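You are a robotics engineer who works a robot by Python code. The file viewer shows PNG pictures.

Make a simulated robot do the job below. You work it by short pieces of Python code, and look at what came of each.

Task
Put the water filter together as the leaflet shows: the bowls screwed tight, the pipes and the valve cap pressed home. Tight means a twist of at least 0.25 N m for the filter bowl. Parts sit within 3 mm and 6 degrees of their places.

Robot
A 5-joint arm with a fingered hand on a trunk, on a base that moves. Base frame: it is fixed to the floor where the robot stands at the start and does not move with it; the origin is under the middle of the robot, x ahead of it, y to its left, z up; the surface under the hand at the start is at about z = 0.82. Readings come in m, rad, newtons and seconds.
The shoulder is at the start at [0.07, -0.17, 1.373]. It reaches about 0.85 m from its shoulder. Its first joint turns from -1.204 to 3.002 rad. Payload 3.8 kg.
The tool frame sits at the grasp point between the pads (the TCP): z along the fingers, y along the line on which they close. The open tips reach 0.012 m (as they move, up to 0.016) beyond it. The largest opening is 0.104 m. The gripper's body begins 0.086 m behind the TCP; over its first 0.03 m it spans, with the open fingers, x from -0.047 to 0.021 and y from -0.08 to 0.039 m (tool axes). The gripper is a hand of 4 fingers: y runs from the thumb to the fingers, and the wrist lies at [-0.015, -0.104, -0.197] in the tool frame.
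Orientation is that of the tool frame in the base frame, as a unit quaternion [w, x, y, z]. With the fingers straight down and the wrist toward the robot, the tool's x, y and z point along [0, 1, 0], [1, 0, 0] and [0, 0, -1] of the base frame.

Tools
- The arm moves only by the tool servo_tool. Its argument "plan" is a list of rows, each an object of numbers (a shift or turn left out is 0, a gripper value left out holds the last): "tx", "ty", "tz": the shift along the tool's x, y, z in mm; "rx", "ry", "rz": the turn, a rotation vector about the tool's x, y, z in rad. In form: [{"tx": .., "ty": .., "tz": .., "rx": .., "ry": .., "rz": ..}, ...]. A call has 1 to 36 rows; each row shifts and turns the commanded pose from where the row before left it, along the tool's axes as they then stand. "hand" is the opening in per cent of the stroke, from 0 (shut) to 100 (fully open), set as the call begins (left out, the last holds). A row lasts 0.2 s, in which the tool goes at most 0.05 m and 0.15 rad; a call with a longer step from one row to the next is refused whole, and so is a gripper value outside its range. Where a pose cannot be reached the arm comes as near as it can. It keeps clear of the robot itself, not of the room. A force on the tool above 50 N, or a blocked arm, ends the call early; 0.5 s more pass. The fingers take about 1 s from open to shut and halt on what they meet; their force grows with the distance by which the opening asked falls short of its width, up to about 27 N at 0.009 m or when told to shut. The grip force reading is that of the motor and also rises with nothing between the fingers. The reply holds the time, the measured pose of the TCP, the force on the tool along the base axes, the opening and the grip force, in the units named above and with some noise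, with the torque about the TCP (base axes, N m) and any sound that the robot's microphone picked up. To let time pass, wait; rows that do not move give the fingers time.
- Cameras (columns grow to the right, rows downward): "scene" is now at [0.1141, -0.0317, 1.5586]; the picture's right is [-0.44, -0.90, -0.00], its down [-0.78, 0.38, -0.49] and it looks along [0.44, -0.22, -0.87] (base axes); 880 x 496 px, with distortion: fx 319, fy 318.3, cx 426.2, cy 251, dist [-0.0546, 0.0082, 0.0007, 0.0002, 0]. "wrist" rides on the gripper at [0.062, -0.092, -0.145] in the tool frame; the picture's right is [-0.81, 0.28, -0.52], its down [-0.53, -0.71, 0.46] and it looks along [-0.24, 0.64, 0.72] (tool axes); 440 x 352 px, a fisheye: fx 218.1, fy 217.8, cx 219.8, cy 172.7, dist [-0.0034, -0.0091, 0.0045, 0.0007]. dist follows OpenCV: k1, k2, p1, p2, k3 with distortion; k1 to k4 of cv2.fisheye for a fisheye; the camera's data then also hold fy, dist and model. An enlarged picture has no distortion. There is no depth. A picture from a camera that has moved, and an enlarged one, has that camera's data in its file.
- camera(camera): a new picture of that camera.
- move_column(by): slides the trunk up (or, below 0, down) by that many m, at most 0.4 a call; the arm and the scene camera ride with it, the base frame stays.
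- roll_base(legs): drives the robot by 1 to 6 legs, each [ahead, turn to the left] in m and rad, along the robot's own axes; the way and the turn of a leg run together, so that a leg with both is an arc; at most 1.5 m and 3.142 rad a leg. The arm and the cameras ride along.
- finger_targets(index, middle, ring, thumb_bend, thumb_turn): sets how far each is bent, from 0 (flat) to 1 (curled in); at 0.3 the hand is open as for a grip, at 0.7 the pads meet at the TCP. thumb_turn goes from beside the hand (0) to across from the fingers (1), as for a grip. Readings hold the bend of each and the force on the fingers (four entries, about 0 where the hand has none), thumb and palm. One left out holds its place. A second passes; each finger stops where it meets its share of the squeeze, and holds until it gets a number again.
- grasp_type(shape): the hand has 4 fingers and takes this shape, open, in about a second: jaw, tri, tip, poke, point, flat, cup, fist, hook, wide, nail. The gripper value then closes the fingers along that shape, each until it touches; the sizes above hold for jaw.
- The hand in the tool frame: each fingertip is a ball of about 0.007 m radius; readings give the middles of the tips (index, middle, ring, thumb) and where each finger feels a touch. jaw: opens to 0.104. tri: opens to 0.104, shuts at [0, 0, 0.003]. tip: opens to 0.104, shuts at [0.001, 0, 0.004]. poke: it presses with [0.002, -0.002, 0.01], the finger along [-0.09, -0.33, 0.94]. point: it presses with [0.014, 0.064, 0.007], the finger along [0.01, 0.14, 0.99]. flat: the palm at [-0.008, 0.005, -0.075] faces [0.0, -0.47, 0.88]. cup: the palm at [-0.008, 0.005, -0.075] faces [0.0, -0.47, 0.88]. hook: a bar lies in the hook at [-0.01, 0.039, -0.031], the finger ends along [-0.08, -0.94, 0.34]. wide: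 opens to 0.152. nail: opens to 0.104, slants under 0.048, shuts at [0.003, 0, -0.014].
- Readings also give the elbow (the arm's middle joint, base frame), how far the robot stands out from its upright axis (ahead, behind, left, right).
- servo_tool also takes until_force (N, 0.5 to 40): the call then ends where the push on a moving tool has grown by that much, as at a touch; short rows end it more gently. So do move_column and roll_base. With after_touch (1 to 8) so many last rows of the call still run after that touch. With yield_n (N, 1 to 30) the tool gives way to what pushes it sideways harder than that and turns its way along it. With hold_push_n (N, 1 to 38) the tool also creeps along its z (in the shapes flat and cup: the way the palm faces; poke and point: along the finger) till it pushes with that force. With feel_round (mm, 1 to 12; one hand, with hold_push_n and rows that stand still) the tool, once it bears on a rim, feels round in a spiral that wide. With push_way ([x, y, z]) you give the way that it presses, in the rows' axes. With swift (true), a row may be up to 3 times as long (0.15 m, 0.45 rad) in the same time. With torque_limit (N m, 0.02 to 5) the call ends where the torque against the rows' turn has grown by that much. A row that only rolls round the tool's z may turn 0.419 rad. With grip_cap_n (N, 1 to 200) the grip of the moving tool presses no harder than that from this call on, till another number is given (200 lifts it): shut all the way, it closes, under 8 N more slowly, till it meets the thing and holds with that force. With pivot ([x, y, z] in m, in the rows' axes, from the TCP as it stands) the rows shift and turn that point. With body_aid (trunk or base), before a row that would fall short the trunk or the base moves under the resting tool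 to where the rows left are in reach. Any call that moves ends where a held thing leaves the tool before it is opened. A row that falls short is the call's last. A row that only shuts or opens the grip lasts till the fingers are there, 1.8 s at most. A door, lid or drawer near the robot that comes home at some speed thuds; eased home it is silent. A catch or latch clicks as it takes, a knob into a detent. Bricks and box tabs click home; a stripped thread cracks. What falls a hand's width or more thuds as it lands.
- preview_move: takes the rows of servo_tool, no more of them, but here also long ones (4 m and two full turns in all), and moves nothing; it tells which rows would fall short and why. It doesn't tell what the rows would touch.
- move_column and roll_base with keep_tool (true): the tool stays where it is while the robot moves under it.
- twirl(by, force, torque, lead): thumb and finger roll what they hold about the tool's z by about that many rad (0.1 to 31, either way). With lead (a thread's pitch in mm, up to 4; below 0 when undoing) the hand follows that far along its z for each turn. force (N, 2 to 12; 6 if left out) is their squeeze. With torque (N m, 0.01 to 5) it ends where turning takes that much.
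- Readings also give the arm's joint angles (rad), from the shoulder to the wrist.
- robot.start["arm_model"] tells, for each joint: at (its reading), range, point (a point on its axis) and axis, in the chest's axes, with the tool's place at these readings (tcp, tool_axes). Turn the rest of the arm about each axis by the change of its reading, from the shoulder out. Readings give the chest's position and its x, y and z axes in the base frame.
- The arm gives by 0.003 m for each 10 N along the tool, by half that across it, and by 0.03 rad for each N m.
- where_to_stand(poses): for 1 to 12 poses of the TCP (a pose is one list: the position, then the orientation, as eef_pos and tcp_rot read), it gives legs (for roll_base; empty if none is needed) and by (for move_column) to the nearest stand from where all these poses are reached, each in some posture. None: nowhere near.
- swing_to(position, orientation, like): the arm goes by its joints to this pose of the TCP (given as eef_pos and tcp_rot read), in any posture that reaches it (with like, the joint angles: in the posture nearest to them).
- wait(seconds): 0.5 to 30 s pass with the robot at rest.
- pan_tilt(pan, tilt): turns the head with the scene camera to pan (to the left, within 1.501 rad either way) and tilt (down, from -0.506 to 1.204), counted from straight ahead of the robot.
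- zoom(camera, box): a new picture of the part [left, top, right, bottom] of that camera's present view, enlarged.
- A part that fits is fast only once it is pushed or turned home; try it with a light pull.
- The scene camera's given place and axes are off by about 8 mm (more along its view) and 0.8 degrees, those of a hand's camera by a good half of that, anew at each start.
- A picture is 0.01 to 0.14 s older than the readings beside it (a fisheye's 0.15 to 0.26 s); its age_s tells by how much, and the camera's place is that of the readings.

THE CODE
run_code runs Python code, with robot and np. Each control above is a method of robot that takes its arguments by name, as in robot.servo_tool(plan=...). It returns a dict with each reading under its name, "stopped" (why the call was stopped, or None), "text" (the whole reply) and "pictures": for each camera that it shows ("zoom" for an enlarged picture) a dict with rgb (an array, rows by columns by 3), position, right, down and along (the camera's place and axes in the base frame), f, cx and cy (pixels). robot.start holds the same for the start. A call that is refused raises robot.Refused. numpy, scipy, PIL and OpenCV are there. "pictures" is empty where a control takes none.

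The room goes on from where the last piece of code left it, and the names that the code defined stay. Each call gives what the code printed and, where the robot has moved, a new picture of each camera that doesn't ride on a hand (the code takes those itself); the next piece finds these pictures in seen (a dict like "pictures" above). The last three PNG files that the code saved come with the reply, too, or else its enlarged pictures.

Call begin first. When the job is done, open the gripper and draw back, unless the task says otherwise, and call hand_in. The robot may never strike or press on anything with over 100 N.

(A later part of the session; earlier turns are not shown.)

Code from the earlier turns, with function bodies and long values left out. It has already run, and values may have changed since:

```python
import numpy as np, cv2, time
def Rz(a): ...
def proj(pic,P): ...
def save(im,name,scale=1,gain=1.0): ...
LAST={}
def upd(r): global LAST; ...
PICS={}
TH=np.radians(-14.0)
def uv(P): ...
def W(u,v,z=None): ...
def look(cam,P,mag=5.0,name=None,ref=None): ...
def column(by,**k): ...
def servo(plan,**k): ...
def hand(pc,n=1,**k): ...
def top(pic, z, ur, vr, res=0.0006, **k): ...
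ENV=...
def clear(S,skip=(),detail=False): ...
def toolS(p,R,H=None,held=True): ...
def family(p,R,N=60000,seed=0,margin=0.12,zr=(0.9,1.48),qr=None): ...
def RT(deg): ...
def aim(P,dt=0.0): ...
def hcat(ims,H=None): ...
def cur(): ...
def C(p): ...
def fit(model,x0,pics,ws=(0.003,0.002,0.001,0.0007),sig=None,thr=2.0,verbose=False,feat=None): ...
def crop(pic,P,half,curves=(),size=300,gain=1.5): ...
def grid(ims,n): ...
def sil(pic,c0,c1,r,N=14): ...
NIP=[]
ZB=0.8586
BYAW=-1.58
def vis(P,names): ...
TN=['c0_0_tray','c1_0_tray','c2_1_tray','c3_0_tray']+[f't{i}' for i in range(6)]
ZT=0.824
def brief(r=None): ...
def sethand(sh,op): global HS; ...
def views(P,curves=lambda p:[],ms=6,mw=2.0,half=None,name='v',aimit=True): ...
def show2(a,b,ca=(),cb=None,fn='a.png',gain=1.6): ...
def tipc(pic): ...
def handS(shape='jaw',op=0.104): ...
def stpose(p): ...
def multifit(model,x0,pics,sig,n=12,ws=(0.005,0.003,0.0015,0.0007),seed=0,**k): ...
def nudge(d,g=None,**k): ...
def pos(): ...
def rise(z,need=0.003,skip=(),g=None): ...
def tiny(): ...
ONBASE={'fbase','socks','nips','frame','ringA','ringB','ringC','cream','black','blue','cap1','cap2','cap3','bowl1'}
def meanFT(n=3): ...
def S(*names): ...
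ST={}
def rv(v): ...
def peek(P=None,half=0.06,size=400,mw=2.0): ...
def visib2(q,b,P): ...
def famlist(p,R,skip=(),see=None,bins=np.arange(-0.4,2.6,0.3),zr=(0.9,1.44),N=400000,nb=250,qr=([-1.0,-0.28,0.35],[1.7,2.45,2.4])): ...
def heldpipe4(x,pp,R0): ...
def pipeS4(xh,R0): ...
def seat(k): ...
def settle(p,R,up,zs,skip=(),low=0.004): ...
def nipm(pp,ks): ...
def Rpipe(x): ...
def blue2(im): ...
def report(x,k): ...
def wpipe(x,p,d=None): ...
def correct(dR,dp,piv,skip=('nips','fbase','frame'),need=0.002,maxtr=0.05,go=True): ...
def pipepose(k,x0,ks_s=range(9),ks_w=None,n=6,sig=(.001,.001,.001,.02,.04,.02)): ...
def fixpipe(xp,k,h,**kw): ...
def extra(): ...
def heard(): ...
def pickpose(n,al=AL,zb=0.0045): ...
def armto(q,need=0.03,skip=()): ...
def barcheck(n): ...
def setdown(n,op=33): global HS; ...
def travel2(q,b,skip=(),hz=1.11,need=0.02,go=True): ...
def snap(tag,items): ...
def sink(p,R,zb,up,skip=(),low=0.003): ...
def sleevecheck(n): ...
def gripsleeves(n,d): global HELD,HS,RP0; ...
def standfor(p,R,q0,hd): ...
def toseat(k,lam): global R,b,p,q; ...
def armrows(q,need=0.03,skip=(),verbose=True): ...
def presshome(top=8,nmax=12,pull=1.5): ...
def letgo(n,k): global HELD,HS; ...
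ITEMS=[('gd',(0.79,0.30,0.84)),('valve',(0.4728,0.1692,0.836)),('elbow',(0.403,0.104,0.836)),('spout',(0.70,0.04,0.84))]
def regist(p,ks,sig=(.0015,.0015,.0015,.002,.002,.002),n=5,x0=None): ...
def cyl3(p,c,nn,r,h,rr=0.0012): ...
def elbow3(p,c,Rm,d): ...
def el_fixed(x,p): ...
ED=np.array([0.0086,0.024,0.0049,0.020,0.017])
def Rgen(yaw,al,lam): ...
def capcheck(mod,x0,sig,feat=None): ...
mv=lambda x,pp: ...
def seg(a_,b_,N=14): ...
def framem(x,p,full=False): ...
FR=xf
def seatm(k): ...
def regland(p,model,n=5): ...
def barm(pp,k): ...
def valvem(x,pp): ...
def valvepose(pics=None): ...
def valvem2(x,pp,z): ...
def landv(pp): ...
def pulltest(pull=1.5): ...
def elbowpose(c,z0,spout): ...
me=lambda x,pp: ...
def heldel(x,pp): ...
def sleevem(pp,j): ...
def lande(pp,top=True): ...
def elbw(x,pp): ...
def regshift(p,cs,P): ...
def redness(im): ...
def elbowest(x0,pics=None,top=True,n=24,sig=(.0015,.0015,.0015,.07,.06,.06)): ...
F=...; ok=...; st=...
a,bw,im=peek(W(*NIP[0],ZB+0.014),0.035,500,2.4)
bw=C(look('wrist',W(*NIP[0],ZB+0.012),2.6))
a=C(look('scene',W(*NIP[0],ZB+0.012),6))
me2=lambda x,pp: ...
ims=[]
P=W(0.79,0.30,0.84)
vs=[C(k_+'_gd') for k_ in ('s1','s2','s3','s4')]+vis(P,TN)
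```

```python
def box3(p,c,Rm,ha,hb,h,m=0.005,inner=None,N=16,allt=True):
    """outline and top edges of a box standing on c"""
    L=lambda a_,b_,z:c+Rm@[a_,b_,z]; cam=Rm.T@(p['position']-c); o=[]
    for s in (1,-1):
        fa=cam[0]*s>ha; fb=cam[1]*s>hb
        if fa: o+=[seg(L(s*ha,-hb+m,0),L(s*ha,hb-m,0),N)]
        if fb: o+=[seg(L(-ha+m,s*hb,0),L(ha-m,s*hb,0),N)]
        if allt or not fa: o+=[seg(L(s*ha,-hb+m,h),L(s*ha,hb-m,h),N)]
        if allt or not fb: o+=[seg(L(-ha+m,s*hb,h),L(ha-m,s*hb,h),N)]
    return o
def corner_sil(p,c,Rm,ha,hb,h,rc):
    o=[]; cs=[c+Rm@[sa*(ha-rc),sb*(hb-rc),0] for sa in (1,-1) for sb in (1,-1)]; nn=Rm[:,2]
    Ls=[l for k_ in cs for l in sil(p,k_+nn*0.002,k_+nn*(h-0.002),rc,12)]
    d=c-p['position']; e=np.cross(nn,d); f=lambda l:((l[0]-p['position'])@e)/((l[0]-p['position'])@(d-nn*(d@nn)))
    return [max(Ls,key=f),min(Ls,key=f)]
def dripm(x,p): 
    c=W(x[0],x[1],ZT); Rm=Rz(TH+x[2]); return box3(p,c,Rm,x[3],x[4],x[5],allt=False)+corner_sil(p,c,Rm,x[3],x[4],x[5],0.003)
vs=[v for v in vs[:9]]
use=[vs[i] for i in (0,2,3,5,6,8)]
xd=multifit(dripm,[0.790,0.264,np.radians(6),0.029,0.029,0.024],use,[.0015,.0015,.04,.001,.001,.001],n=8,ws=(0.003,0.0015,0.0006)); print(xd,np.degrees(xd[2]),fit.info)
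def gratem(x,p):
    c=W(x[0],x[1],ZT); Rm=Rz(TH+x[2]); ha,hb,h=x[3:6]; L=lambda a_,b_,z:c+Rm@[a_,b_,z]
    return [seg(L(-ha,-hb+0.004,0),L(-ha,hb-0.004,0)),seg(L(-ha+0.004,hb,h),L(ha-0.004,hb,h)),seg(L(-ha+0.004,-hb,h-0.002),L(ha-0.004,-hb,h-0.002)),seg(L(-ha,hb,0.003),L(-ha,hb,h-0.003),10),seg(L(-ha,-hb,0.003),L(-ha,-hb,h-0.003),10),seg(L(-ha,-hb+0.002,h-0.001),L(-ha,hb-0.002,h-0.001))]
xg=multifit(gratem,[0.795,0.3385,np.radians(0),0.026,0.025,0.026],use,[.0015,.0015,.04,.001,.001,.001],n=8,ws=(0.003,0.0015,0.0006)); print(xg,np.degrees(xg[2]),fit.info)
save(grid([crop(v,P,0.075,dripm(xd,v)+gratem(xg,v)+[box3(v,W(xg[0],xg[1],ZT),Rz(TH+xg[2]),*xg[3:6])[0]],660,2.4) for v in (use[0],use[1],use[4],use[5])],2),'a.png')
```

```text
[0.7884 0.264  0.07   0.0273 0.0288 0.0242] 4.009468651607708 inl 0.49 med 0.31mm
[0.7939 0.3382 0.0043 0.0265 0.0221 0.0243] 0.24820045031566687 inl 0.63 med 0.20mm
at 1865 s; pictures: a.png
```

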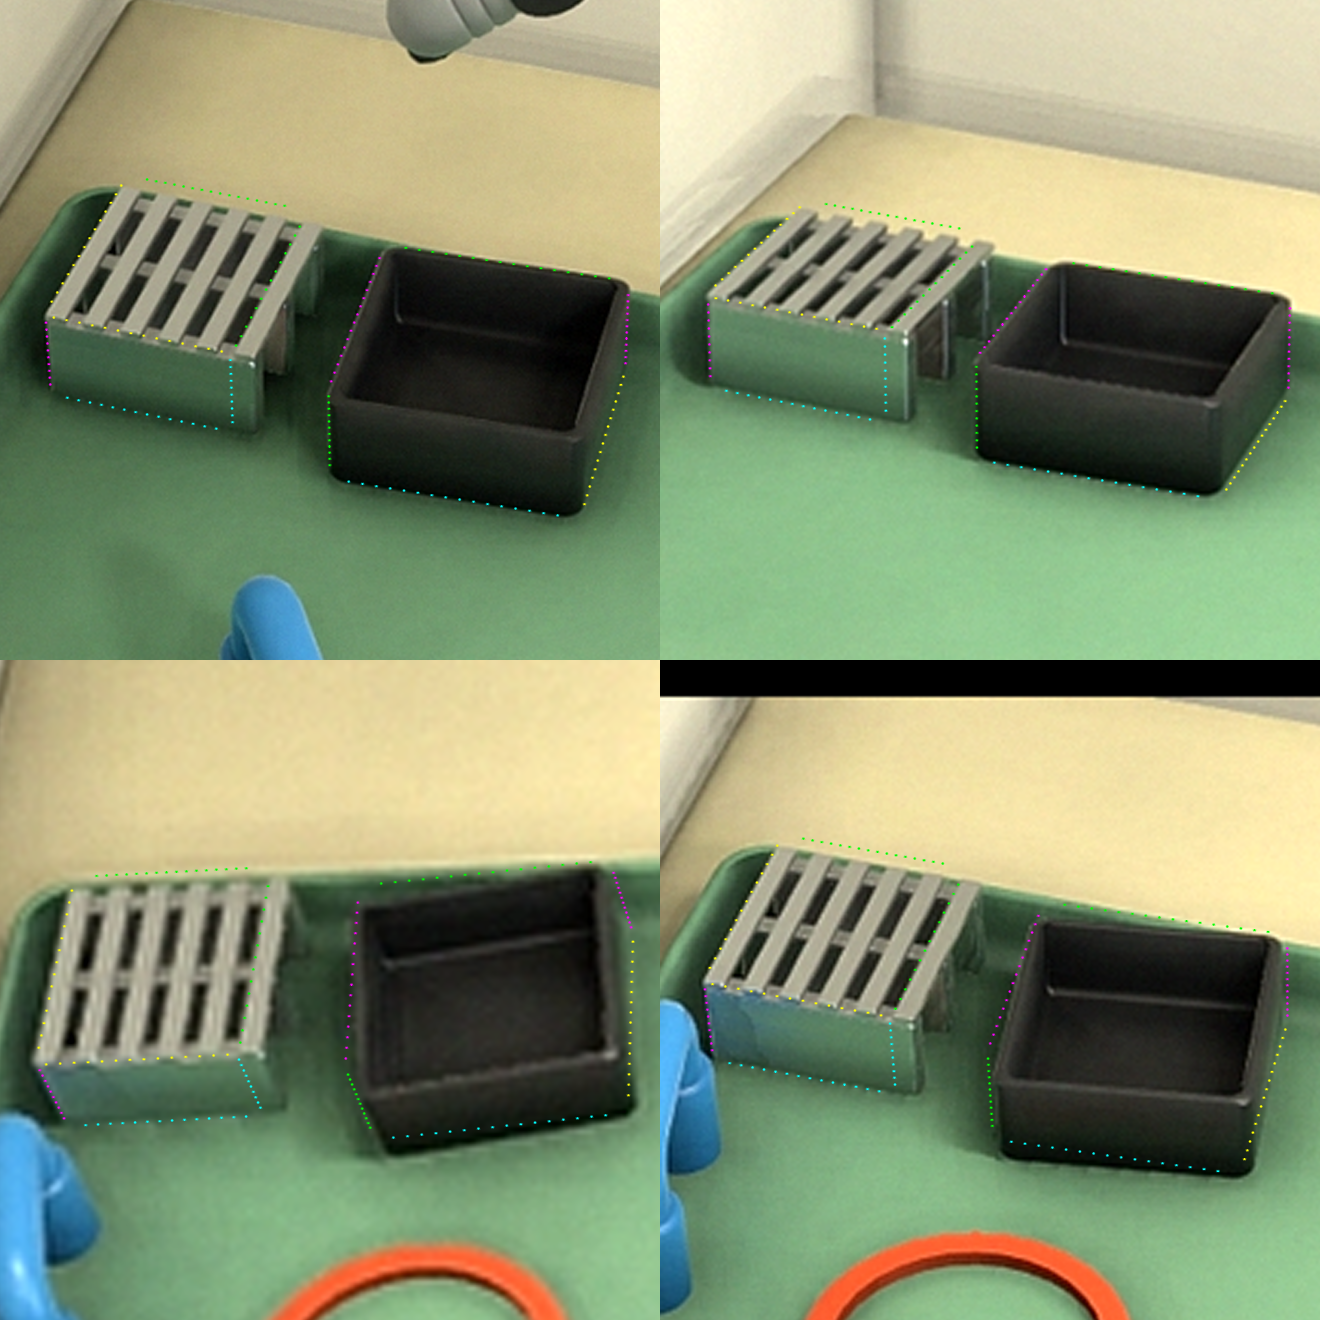

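```python
use=vs[:4]
xd=multifit(dripm,[0.7884,0.264,0.07,0.028,0.029,0.024],use,[.001,.001,.03,.0007,.0007,.0007],n=6,ws=(0.002,0.001,0.0005)); print(xd,np.degrees(xd[2]),fit.info)
xg=multifit(gratem,[0.7935,0.335,0,0.025,0.0253,0.0245],use,[.0007,.0007,.02,.0005,.0005,.0005],n=6,ws=(0.0015,0.001,0.0005)); print(xg,np.degrees(xg[2]),fit.info)
ims=[crop(v,P,0.075,dripm(xd,v)+gratem(xg,v)+[box3(v,W(xg[0],xg[1],ZT),Rz(TH+xg[2]),*xg[3:6])[0]],660,2.4) for v in (use[0],use[3])]
t1=cv2.resize(top(use[0],ZT+0.0243,(0.75,0.835),(0.22,0.375)),None,fx=4,fy=4,interpolation=cv2.INTER_CUBIC)
save(hcat(ims),'a.png'); save(np.clip(t1*1.4,0,255).astype(np.uint8),'b.png')
print([k for k in PICS if k not in TN][-60:])
```

```text
[0.7886 0.264  0.0716 0.0275 0.0289 0.024 ] 4.10264263468922 inl 0.78 med 0.17mm
[0.7926 0.3355 0.0047 0.0248 0.0248 0.0241] 0.2698473703035459 inl 0.77 med 0.16mm
['hand_tri35', 'hand_tip8', 'hand_nail65', 'hand_nail50', 'w4', 'w4_0', 'w4_1', 'w5', 'w5_0', 'w5_1', 'w6', 'w6_0', 'w6_1', 'w7', 'w7_0', 'w7_1', 'w3', 'w3_0', 'w3_1', 'w2', 'w2_0', 'w2_1', 'w1', 'w1_0', 'w1_1', 'w0', 'w0_0', 'w0_1', 'v_s', 'v_w', 'hr', 'carts', 'cap3', 'cap1', 'chk1', 'chk2', 'v_s2', 'leaf', 'leaf1', 'leaf2', 't5_p1', 't5_p2', 't5_p3', 'p2b', 'frame1', 'pipe3b', 'pipe1b', 's1_gd', 's1_valve', 's1_elbow', 's2_gd', 's2_valve', 's2_elbow', 's2_spout', 's3_gd', 's3_valve', 's3_elbow', 's3_spout', 's4_gd', 's4_spout']
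at 1865 s; pictures: a.png, b.png
```

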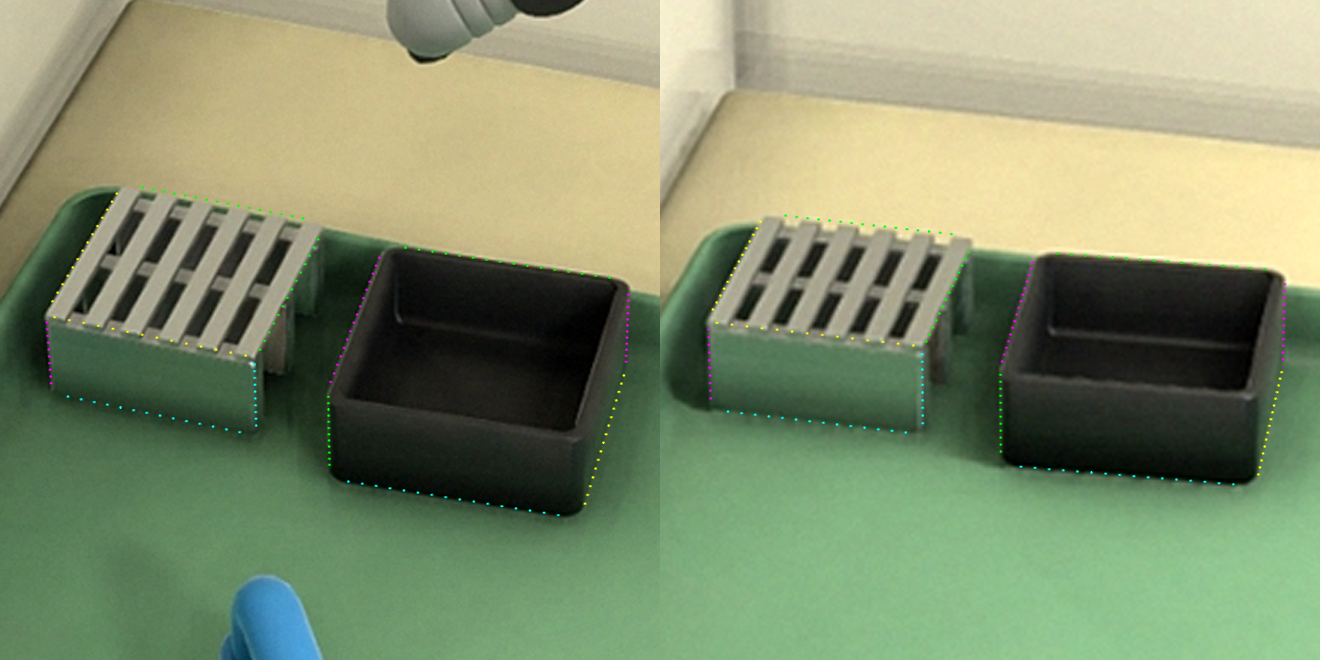

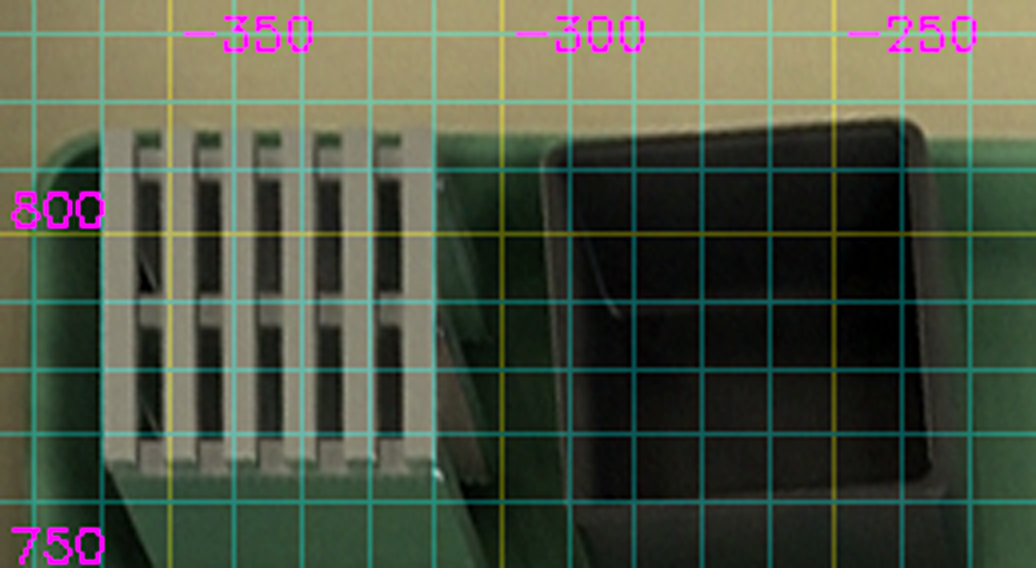

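```python
DR=np.array([0.7886,0.264,0.0716]); GR=np.array([0.7926,0.3355,0.0047])
P2=W(0.828,0.20,0.83); pv=[v for v in vs if 30<proj(v,P2)[0][0]<850]
rim=lambda x,p:[seg(W(x[0],0.17,x[1]),W(x[0],0.225,x[1]),40)]
x=multifit(rim,[0.832,0.836],pv,[.002,.002],n=8,ws=(0.003,0.0015,0.0006)); print('outer top edge',x,fit.info,len(pv))
ims=[crop(v,P2,0.04,rim(x,v)+[seg(W(u_,0.17,ZT),W(u_,0.225,ZT),12) for u_ in (0.815,0.825)],400,2.4) for v in (pv[0],pv[3],pv[5])]
save(hcat(ims),'a.png')
def boxshape(x,ha,hb,h,z=ZT):
    r=Rz(x[2])[:2,:2]; C_=np.array([r@[sa*ha,sb*hb] for sa in (1,-1) for sb in (1,-1)])+x[:2]; return [('box',C_[:,0].min(),C_[:,0].max(),C_[:,1].min(),C_[:,1].max(),z,z+h)]
ENV['drip']=boxshape(DR,0.028,0.0285,0.024); ENV['grate']=boxshape(GR,0.025,0.025,0.024)
HS=handS('tri',0.066)
for nm,X,hh,ops in (('drip',DR,0.020,0.066),('grate',GR,0.020,0.058)):
    HS=handS('tri',ops)
    for al,lam in ((0,0),(0,8),(0,15),(6,0),(6,15)):
        R=Rgen(np.degrees(X[2]),al,lam); p=W(*X[:2],ZT+hh-0.03*np.sin(np.radians(al)))-R@[0,0,0.0035]
        F=family(p,R,zr=(0.9,1.44),N=200000,qr=([-1.0,-0.28,0.3],[1.7,2.45,2.4]))
        print(nm,al,lam,clear(toolS(p,R),(nm,'table'),3),len(F),F[:,2].max().round(2) if len(F) else '')
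```

```text
outer top edge [0.8211 0.8423] inl 0.70 med 0.22mm 9
drip 0 0 [('trayrim', -0.0005), ('grate', 0.0291), ('wallL', 0.0449)] 2100 1.16
drip 0 8 [('trayrim', -0.0017), ('grate', 0.0291), ('wallL', 0.0687)] 2704 1.08
drip 0 15 [('trayrim', -0.0028), ('grate', 0.0292), ('wallB', 0.0698)] 2545 0.92
drip 6 0 [('trayrim', 0.0006), ('grate', 0.029), ('wallL', 0.0461)] 2863 1.29
drip 6 15 [('trayrim', -0.0017), ('grate', 0.0291), ('wallB', 0.074)] 4042 1.13
grate 0 0 [('wallL', -0.034), ('trayrim', -0.0005), ('drip', 0.0249)] 973 1.03
grate 0 8 [('wallL', -0.0101), ('trayrim', -0.0017), ('drip', 0.0191)] 1410 1.03
grate 0 15 [('trayrim', -0.0028), ('wallL', 0.0115), ('drip', 0.0141)] 1815 0.98
grate 6 0 [('wallL', -0.0339), ('trayrim', 0.0002), ('drip', 0.0237)] 1309 1.16
grate 6 15 [('trayrim', -0.0021), ('wallL', 0.0116), ('drip', 0.0129)] 2741 1.15
at 1865 s; pictures: a.png
```

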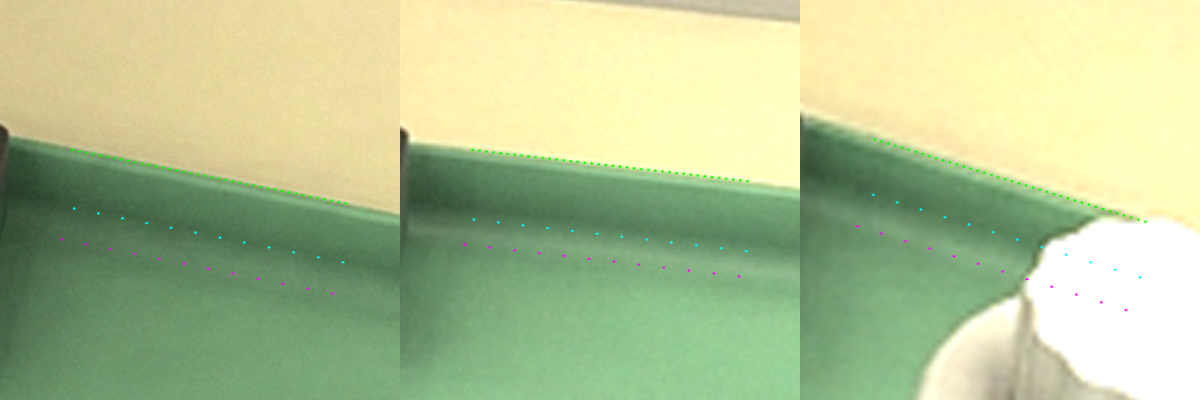

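```python
ENV['trayrim']=[s for s in ENV['trayrim']]
HS=handS('tri',0.022)
def drippose(c,yaw,z0):
    R=RT(np.degrees(yaw)); e=Rz(TH+yaw)[:,0]; return W(*c,z0+0.0165)-e*0.0268-R@[0,0,0.0035],R
p,R=drippose(DR[:2],DR[2],ZT); print(clear(toolS(p,R),('drip','table'),3)); ST['d1']=famlist(p,R,('drip',),[W(*DR[:2],0.83)],bins=np.arange(0.1,1.2,0.15),zr=(0.95,1.3),N=300000,nb=150)
p,R=drippose(FR[:2],np.radians(BYAW),ZB); print(clear(toolS(p,R),('frame',),3)); ST['d2']=famlist(p,R,('frame',),[W(FR[0],FR[1]+0.03,0.865)],bins=np.arange(-0.3,0.6,0.15),zr=(0.95,1.3),N=200000,nb=150)
tiny()
```

```text
[('trayrim', 0.0285), ('grate', 0.0296), ('wallL', 0.0468)]
0 sc 2.44 [ 0.92  0.55  0.97 -1.39  0.56] u -0.029 v 0.006 hd 56.4 z 1.117 ('rails', 0.0759) vis 0.002
1 sc 2.63 [ 1.01  0.62  0.9  -1.43  0.54] u -0.038 v -0.018 hd 60.6 z 1.077 ('rails', 0.0655) vis 0.005
2 sc 2.55 [ 1.11  0.71  0.75 -1.37  0.5 ] u -0.059 v -0.028 hd 65.0 z 1.053 ('rails', 0.0725) vis 0.002
3 sc 2.37 [ 1.28  0.86  0.61 -1.38  0.37] u -0.088 v -0.001 hd 69.6 z 0.991 ('trayrim', 0.0577) vis 0.005
4 sc 2.20 [ 1.2   1.    0.64 -1.43  0.53] u -0.039 v -0.125 hd 84.8 z 0.992 ('trayrim', 0.0568) vis -0.005
[('fbase', 0.008), ('pipe2', 0.0341), ('nips', 0.0381)]
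0 sc 2.95 [ 0.99 -0.15  1.13 -1.48 -0.14] u -0.296 v -0.226 hd -15.8 z 1.113 ('pipe2', 0.1575) vis 0.039
1 sc 3.23 [ 0.95 -0.01  1.14 -1.44 -0.01] u -0.337 v -0.290 hd -3.2 z 1.134 ('pipe2', 0.1575) vis 0.040
2 sc 3.25 [ 1.04  0.04  0.86 -1.25  0.03] u -0.383 v -0.312 hd 1.4 z 1.158 ('pipe2', 0.1575) vis 0.039
3 sc 3.25 [ 1.09  0.26  0.96 -1.42  0.2 ] u -0.424 v -0.420 hd 20.0 z 1.094 ('pipe2', 0.1575) vis 0.035
4 sc 3.25 [ 1.11  0.33  1.04 -1.54  0.24] u -0.424 v -0.459 hd 26.1 z 1.056 ('pipe2', 0.1575) vis 0.034
at 1865 s; pictures: a.png
```

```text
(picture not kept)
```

```python
sethand('tri',0.024)
p,R=drippose(DR[:2],DR[2],ZT); sc,q,b,_,_=ST['d1'][1]
travel2(q,b,hz=1.07,need=0.02); brief()
sink(p,R,b[3],0.035); aim(p)
a,bw=views(W(*DR[:2],0.84),ms=6,mw=1.5,aimit=False)
def dripw(x,pp,z=ZT,dims=None):
    ha,hb,h,t=DD if dims is None else dims
    c=W(x[0],x[1],z); Rm=Rz(TH+x[2]); return box3(pp,c,Rm,ha,hb,h,allt=False)+corner_sil(pp,c,Rm,ha,hb,h,0.003)
DD=(0.0275,0.0289,0.024,0.003)
show2(a,bw,dripw(DR,a)+tipc(a),dripw(DR,bw)+tipc(bw)+box3(bw,W(*GR[:2],ZT),Rz(TH+GR[2]),0.025,0.025,0.024),gain=2.2)
```

```text
travel TAD 0.024
stop: None | uvz [0.7618 0.2554 1.0686] zT [-0.002  0.001 -1.   ] yaw 4.0 F [0.0, -0.3, 0.1] T [0.01, -0.02, 0.01] op 0.0231 g 0.0 ff [0.0, 0.1, 0.0, 0.1, 0.0] q [ 1.01  0.62  0.9  -1.43  0.54] u -0.038 v -0.021 hd 60.6 z 1.302
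stop: None | uvz [0.7633 0.2618 0.8814] zT [ 0.005  0.007 -1.   ] yaw 4.9 F [-0.1, -0.6, -0.7] T [-0.04, 0.03, 0.02] op 0.0231 g 0.1 ff [0.1, 0.0, 0.1, 0.0, 0.1] q [ 1.02  0.61  0.89 -1.41  0.52] u -0.038 v -0.019 hd 60.6 z 1.113
at 1889 s; pictures: scene, a.png
```

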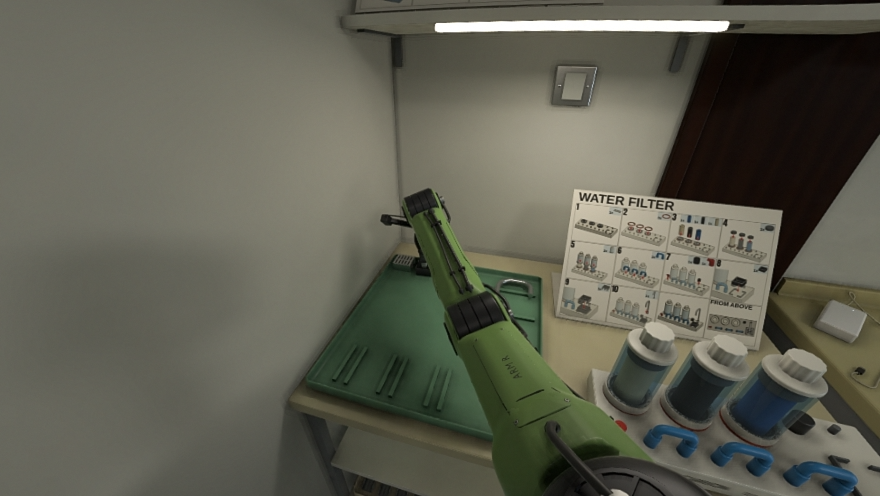

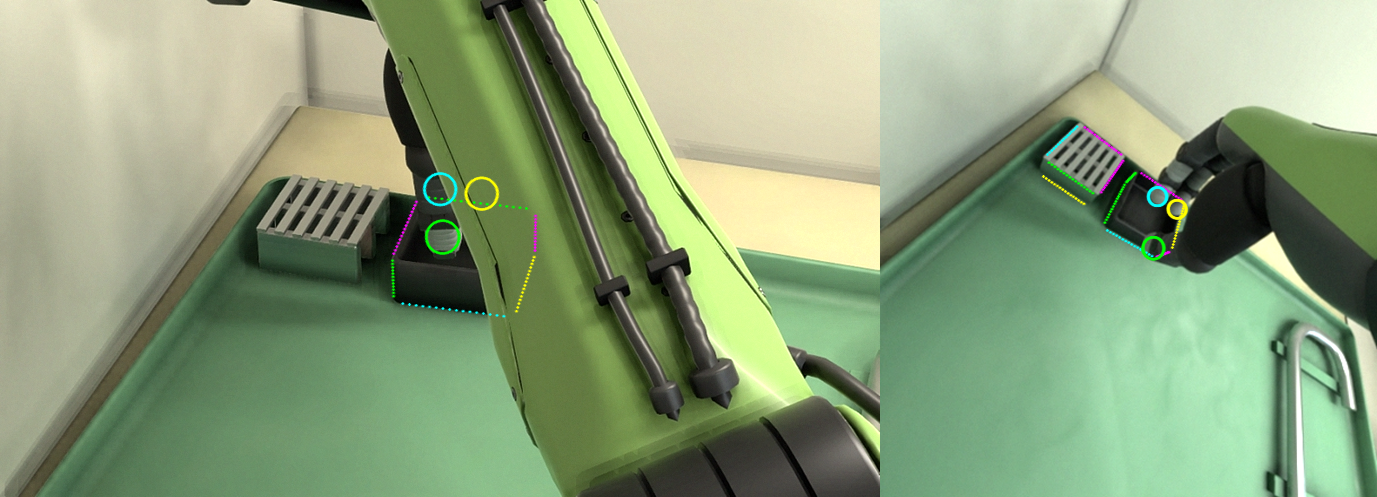

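```python
column(p[2]-cur()[0][2],until_force=2); brief()
nudge(uv(p-cur()[0])*[0.6,0.6,0])
RD0=cur()[1].T@Rz(TH+DR[2])
def drip3(pp,c,Rm):
    ha,hb,h,t=DD; o=box3(pp,c,Rm,ha,hb,h,allt=False)+corner_sil(pp,c,Rm,ha,hb,h,0.003); return o
def helddrip(x,pp):
    P,Rr=stpose(pp); Rm=Rr@RD0@rv(x[3:]); return drip3(pp,P+Rr@x[:3]-Rm[:,2]*0.0165+Rm[:,0]*0.0268,Rm)
def dripest(x0):
    P=cur()[0]+cur()[1]@[0,0.02,0]; a,bw=views(P,ms=6,mw=2.2,aimit=False)
    xh=multifit(helddrip,x0,[bw],[.001,.001,.001,.02,.03,.02],n=8,ws=(0.002,0.001,0.0006)); print('in hand',(xh[:3]*1e3).round(1),np.degrees(xh[3:]).round(1),fit.info)
    return xh,np.vstack([crop(pp,P,0.055,helddrip(xh,pp),420,2.4) for pp in (a,bw)])
xh,im0=dripest(np.r_[0.001,0.001,0.0035,0,0,0])
servo([{}]*7,hand=0,grip_cap_n=12); brief(); xh,im1=dripest(xh)
column(0.005); upd(robot.wait(seconds=1.5)); brief(); xh,im2=dripest(xh)
save(np.hstack([im0,im1,im2]),'a.png')
```

```text
stop: None | uvz [0.7659 0.2619 0.8447] zT [ 0.005  0.007 -1.   ] yaw 4.9 F [-0.2, 0.5, -0.5] T [-0.02, 0.0, -0.03] op 0.0231 g 0.1 ff [0.0, 0.0, 0.0, 0.0, 0.0] q [ 1.02  0.61  0.88 -1.41  0.52] u -0.038 v -0.020 hd 60.6 z 1.077
in hand [ 2.5 -1.1 -2.4] [-1.5  2.6 -0.2] inl 0.51 med 0.11mm
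stop: None | uvz [0.7609 0.2624 0.8434] zT [ 0.005  0.007 -1.   ] yaw 4.8 F [-0.33, 0.21, 0.12] T [-0.01, -0.02, -0.02] op 0.0 g 12.0 ff [6.2, 4.7, 0.1, 0.0, 11.4] q [ 1.01  0.61  0.91 -1.42  0.53] u -0.038 v -0.020 hd 60.6 z 1.077
    touch [[0.0085, -0.0003, 0.005], [-0.0086, 0.001, 0.0028], None, [-0.0011, -0.0034, 0.0029]]
in hand [ 1.6 -2.4 -4.3] [-1.6  2.   3.6] inl 0.43 med 0.10mm
stop: None | uvz [0.7604 0.2626 0.8491] zT [ 0.005  0.004 -1.   ] yaw 4.8 F [-0.61, 0.22, -0.2] T [-0.01, 0.02, 0.0] op 0.0 g 12.3 ff [6.4, 4.9, 0.0, 0.1, 11.9] q [ 1.01  0.61  0.91 -1.42  0.53] u -0.038 v -0.019 hd 60.6 z 1.084
    touch [[0.009, -0.0003, 0.0039], [-0.0078, 0.0014, 0.0031], None, [0.0017, -0.0033, 0.0033]]
in hand [ 2.8 -4.5 -4.7] [-1.   0.8  3.4] inl 0.43 med 0.15mm
at 1897 s; pictures: scene, a.png
```

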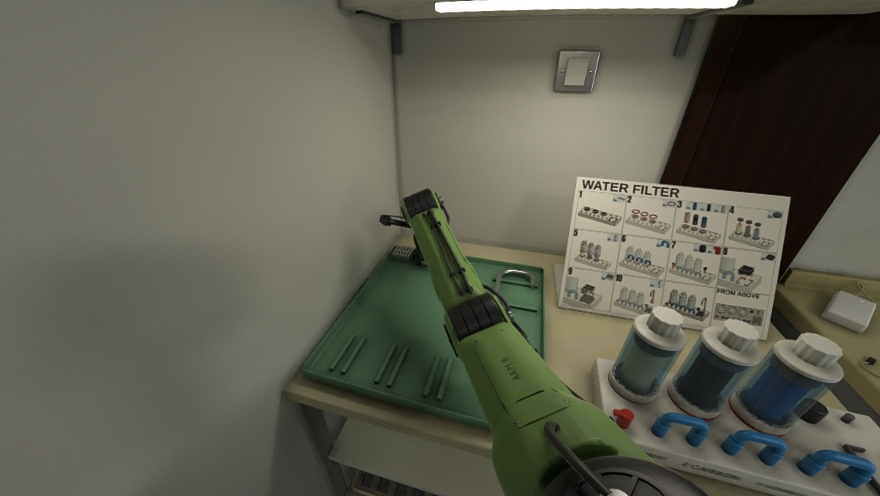

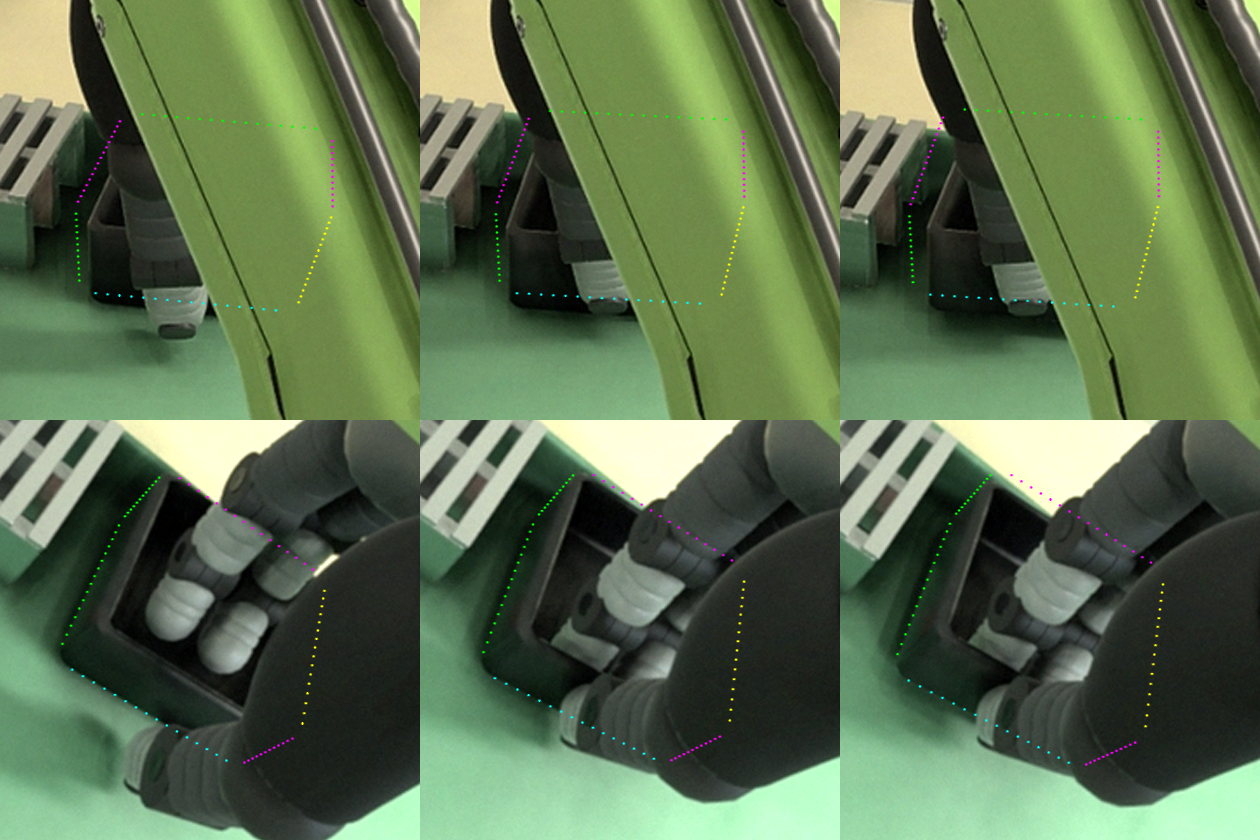

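```python
del ENV['drip']; HS=handS('tri',0.002)
HELD=np.array([(sx*0.018,0.026+sy*0.018,0.008,0.0135) for sx in (1,0,-1) for sy in (1,0,-1)])
column(0.03); brief(); rise(1.08)
p,R=drippose(FR[:2],np.radians(BYAW-3),ZB); q,b=standfor(p,R,np.array([0.85,0.0,1.25,-1.48,0.0]),-4.0)
travel2(q,b,hz=1.08,need=0.025); brief()
sink(p,R,b[3],0.02); aim(p)
a,bw=views(W(*FR[:2],0.875),ms=6,mw=1.6,aimit=False); show2(a,bw,framem(FR,a),framem(FR,bw),gain=1.9)
```

```text
stop: None | uvz [0.7621 0.2619 0.8779] zT [ 0.003  0.005 -1.   ] yaw 4.8 F [-0.5, 0.3, -0.2] T [0.03, 0.01, 0.0] op 0.0 g 12.3 ff [6.4, 5.4, 0.0, 0.0, 11.7] q [ 1.01  0.61  0.91 -1.42  0.53] u -0.038 v -0.019 hd 60.6 z 1.111
    touch [[0.0095, 0.0001, 0.0041], [-0.0073, 0.0013, 0.0026], None, [0.0008, -0.0025, 0.0034]]
stand [ 0.86  0.01  1.26 -1.47  0.01] u -0.314 v -0.264 hd -4.0 z 1.153 0.0000 {'hand': [('frame', -0.0087), ('pipe2', 0.0167)], 'arm': [('pipe2', 0.1555), ('bowl2', 0.1568)], 'body': [('wallL', 0.3419)]}
travel DAT 0.036
stop: None | uvz [ 0.3822 -0.4738  1.0783] zT [-0.     0.006 -1.   ] yaw -4.8 F [0.3, -0.1, 0.0] T [-0.02, -0.01, -0.02] op 0.0 g 12.2 ff [6.1, 5.0, 0.1, 0.1, 11.0] q [ 0.86  0.01  1.25 -1.46  0.02] u -0.316 v -0.266 hd -3.7 z 1.355
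    touch [[0.0078, -0.0004, 0.0039], [-0.0094, 0.0008, 0.0023], None, [0.0, -0.0018, 0.0043]]
stop: None | uvz [ 0.3803 -0.4765  0.8983] zT [-0.008 -0.001 -1.   ] yaw -4.8 F [0.5, -0.5, -0.9] T [0.01, 0.0, 0.03] op 0.0 g 11.9 ff [6.0, 5.0, 0.1, 0.0, 11.0] q [ 0.87  0.01  1.24 -1.48  0.01] u -0.315 v -0.268 hd -3.7 z 1.173
    touch [[0.009, -0.0003, 0.0028], [-0.0086, 0.0013, 0.003], None, [0.0001, -0.0026, 0.0029]]
at 1920 s; pictures: scene, a.png
```

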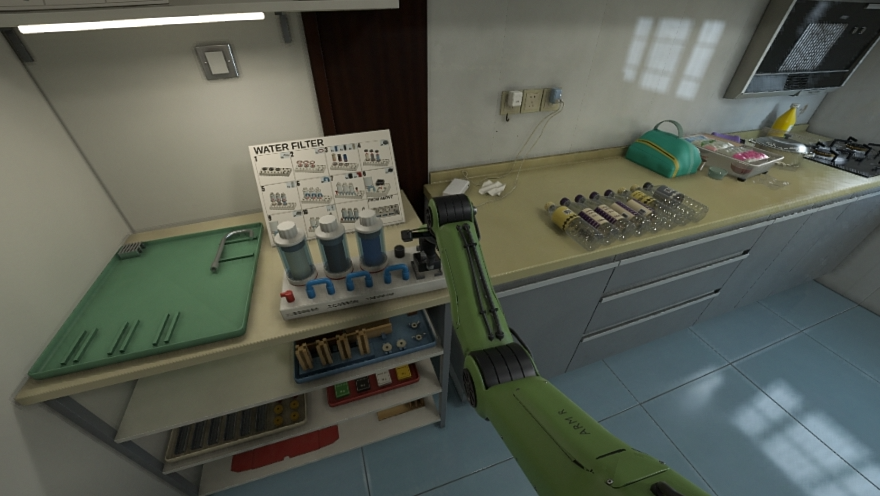

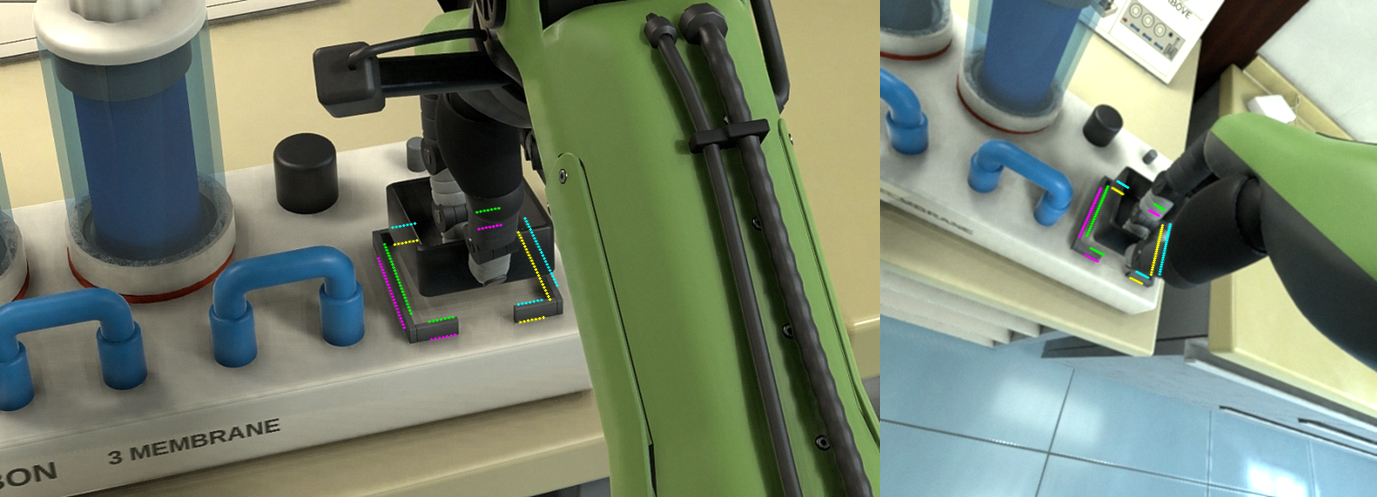

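```python
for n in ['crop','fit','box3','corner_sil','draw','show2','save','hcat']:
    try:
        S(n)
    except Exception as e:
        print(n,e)
print(FR,BYAW,DD)
P=W(FR[0],FR[1],ZB+0.02)
im=np.hstack([crop(a,P,0.07,(),700,2.2),crop(bw,P,0.07,(),700,2.0)])
from PIL import Image
Image.fromarray(im).save('v.png')
```

```text
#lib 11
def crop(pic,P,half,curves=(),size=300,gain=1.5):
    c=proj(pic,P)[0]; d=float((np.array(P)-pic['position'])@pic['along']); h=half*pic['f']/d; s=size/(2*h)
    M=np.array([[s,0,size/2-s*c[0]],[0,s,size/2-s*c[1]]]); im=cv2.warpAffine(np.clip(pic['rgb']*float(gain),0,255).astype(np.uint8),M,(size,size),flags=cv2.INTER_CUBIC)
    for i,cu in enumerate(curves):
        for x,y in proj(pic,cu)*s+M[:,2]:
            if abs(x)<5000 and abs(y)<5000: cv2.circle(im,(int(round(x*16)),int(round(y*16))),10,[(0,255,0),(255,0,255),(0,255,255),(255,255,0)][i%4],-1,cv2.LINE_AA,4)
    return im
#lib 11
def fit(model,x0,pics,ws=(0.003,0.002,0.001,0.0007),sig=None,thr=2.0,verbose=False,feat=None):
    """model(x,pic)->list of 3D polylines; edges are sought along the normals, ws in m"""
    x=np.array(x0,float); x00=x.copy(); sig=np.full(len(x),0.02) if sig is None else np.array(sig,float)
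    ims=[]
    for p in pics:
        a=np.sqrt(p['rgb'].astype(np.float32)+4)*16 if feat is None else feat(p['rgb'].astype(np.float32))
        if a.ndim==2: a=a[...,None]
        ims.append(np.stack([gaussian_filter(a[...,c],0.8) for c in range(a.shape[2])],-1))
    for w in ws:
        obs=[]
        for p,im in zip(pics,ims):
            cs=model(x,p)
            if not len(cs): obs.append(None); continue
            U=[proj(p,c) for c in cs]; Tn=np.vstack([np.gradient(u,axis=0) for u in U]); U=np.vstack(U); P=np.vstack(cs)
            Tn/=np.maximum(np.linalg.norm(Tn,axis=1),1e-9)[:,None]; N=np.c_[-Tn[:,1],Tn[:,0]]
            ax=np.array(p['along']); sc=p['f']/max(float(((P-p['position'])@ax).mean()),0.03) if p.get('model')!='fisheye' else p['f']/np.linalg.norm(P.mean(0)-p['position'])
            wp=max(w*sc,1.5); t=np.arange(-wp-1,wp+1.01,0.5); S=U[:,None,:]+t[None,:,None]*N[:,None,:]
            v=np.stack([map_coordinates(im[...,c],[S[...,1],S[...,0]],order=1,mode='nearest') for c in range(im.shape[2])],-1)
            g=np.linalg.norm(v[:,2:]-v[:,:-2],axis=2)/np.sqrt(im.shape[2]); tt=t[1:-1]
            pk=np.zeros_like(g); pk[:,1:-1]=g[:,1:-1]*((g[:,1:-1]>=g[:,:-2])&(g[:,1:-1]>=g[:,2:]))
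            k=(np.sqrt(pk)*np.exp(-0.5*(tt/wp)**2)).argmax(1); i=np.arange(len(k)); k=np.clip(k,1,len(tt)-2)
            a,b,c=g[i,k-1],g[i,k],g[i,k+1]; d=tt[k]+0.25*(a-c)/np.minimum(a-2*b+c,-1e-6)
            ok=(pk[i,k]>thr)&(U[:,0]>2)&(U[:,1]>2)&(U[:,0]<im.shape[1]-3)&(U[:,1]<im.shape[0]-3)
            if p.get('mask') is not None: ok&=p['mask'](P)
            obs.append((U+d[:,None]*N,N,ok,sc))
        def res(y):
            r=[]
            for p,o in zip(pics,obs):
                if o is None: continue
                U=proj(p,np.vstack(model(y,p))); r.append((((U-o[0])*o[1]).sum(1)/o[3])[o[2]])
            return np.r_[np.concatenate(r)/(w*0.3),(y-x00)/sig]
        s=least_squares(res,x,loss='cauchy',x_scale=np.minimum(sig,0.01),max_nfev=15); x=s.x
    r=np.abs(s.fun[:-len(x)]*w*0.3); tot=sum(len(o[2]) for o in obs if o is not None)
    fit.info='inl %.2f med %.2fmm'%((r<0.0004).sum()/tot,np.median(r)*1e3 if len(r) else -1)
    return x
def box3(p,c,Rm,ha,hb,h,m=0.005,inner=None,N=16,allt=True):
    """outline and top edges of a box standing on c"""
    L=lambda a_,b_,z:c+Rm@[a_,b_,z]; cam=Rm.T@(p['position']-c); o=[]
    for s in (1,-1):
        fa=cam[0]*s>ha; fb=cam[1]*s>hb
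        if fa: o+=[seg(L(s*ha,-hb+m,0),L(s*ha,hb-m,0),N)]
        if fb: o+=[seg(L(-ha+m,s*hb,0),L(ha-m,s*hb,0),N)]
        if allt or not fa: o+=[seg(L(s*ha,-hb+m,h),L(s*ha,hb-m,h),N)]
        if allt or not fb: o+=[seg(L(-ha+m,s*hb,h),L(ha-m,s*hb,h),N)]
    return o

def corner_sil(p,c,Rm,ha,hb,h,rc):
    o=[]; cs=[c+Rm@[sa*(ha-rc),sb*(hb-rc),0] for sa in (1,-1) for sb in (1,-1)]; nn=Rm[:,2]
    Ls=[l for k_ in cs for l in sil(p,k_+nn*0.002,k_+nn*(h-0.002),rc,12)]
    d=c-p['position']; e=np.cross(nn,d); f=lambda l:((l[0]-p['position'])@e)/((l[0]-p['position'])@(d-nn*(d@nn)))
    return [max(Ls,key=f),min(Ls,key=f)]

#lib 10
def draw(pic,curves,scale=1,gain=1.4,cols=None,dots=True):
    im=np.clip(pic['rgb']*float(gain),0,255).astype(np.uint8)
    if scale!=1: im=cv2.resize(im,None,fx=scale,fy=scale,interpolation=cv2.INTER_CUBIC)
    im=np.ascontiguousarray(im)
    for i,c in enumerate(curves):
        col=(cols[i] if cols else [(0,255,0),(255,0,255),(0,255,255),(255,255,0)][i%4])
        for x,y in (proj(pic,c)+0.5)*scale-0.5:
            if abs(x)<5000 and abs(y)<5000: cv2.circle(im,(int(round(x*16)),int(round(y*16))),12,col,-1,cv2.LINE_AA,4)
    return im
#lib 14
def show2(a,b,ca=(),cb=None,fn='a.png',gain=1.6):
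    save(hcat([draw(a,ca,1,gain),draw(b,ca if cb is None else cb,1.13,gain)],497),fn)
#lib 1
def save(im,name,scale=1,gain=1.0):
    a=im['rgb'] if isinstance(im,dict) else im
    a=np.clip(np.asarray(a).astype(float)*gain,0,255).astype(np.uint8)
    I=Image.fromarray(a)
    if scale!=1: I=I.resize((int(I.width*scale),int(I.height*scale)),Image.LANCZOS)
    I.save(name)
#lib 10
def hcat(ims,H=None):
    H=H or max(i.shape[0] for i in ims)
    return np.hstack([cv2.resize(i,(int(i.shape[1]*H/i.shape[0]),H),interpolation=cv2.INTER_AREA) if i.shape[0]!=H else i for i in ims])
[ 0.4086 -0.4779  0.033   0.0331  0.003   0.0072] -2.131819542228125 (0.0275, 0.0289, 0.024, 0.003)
at 1920 s; pictures: v.png
```

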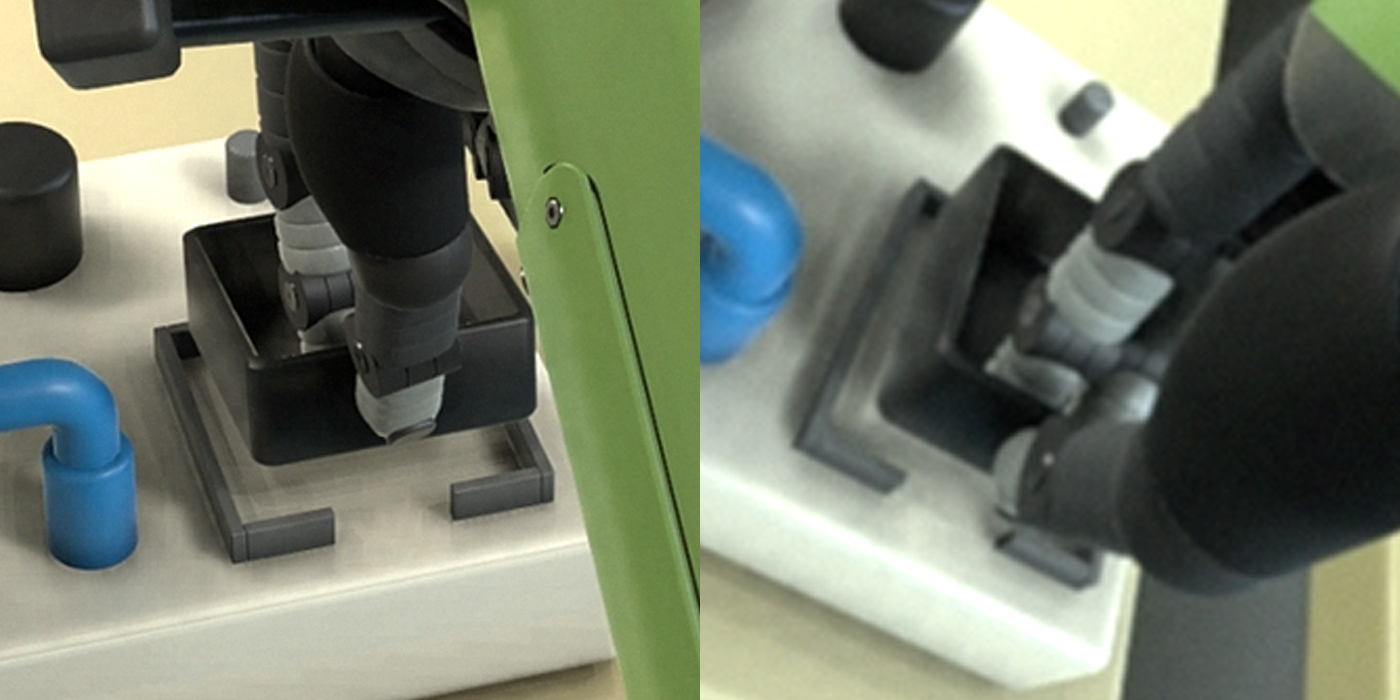

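```python
def fvis(pp,cs,boxes):
    return cs
FM=framem(FR,a)
p0,R0=cur()
def trp(x):
    Rm=Rz(TH+x[3])@rv([x[4],x[5],0]); return W(x[0],x[1],x[2]),Rm
pu=uv(p0)
x0=np.array([pu[0]+0.0268,pu[1]-0.002,ZB+0.021,np.radians(-2),0,0])
print(pu,x0)
im=np.hstack([crop(a,P,0.06,framem(FR,a)+drip3(a,*trp(x0)),700,2.2),crop(bw,P,0.06,framem(FR,bw)+drip3(bw,*trp(x0)),700,2.0)])
save(im,'v.png')
```

```text
[ 0.3805 -0.4766  0.898 ] [ 0.4073 -0.4786  0.8796 -0.0349  0.      0.    ]
at 1920 s; pictures: v.png
```

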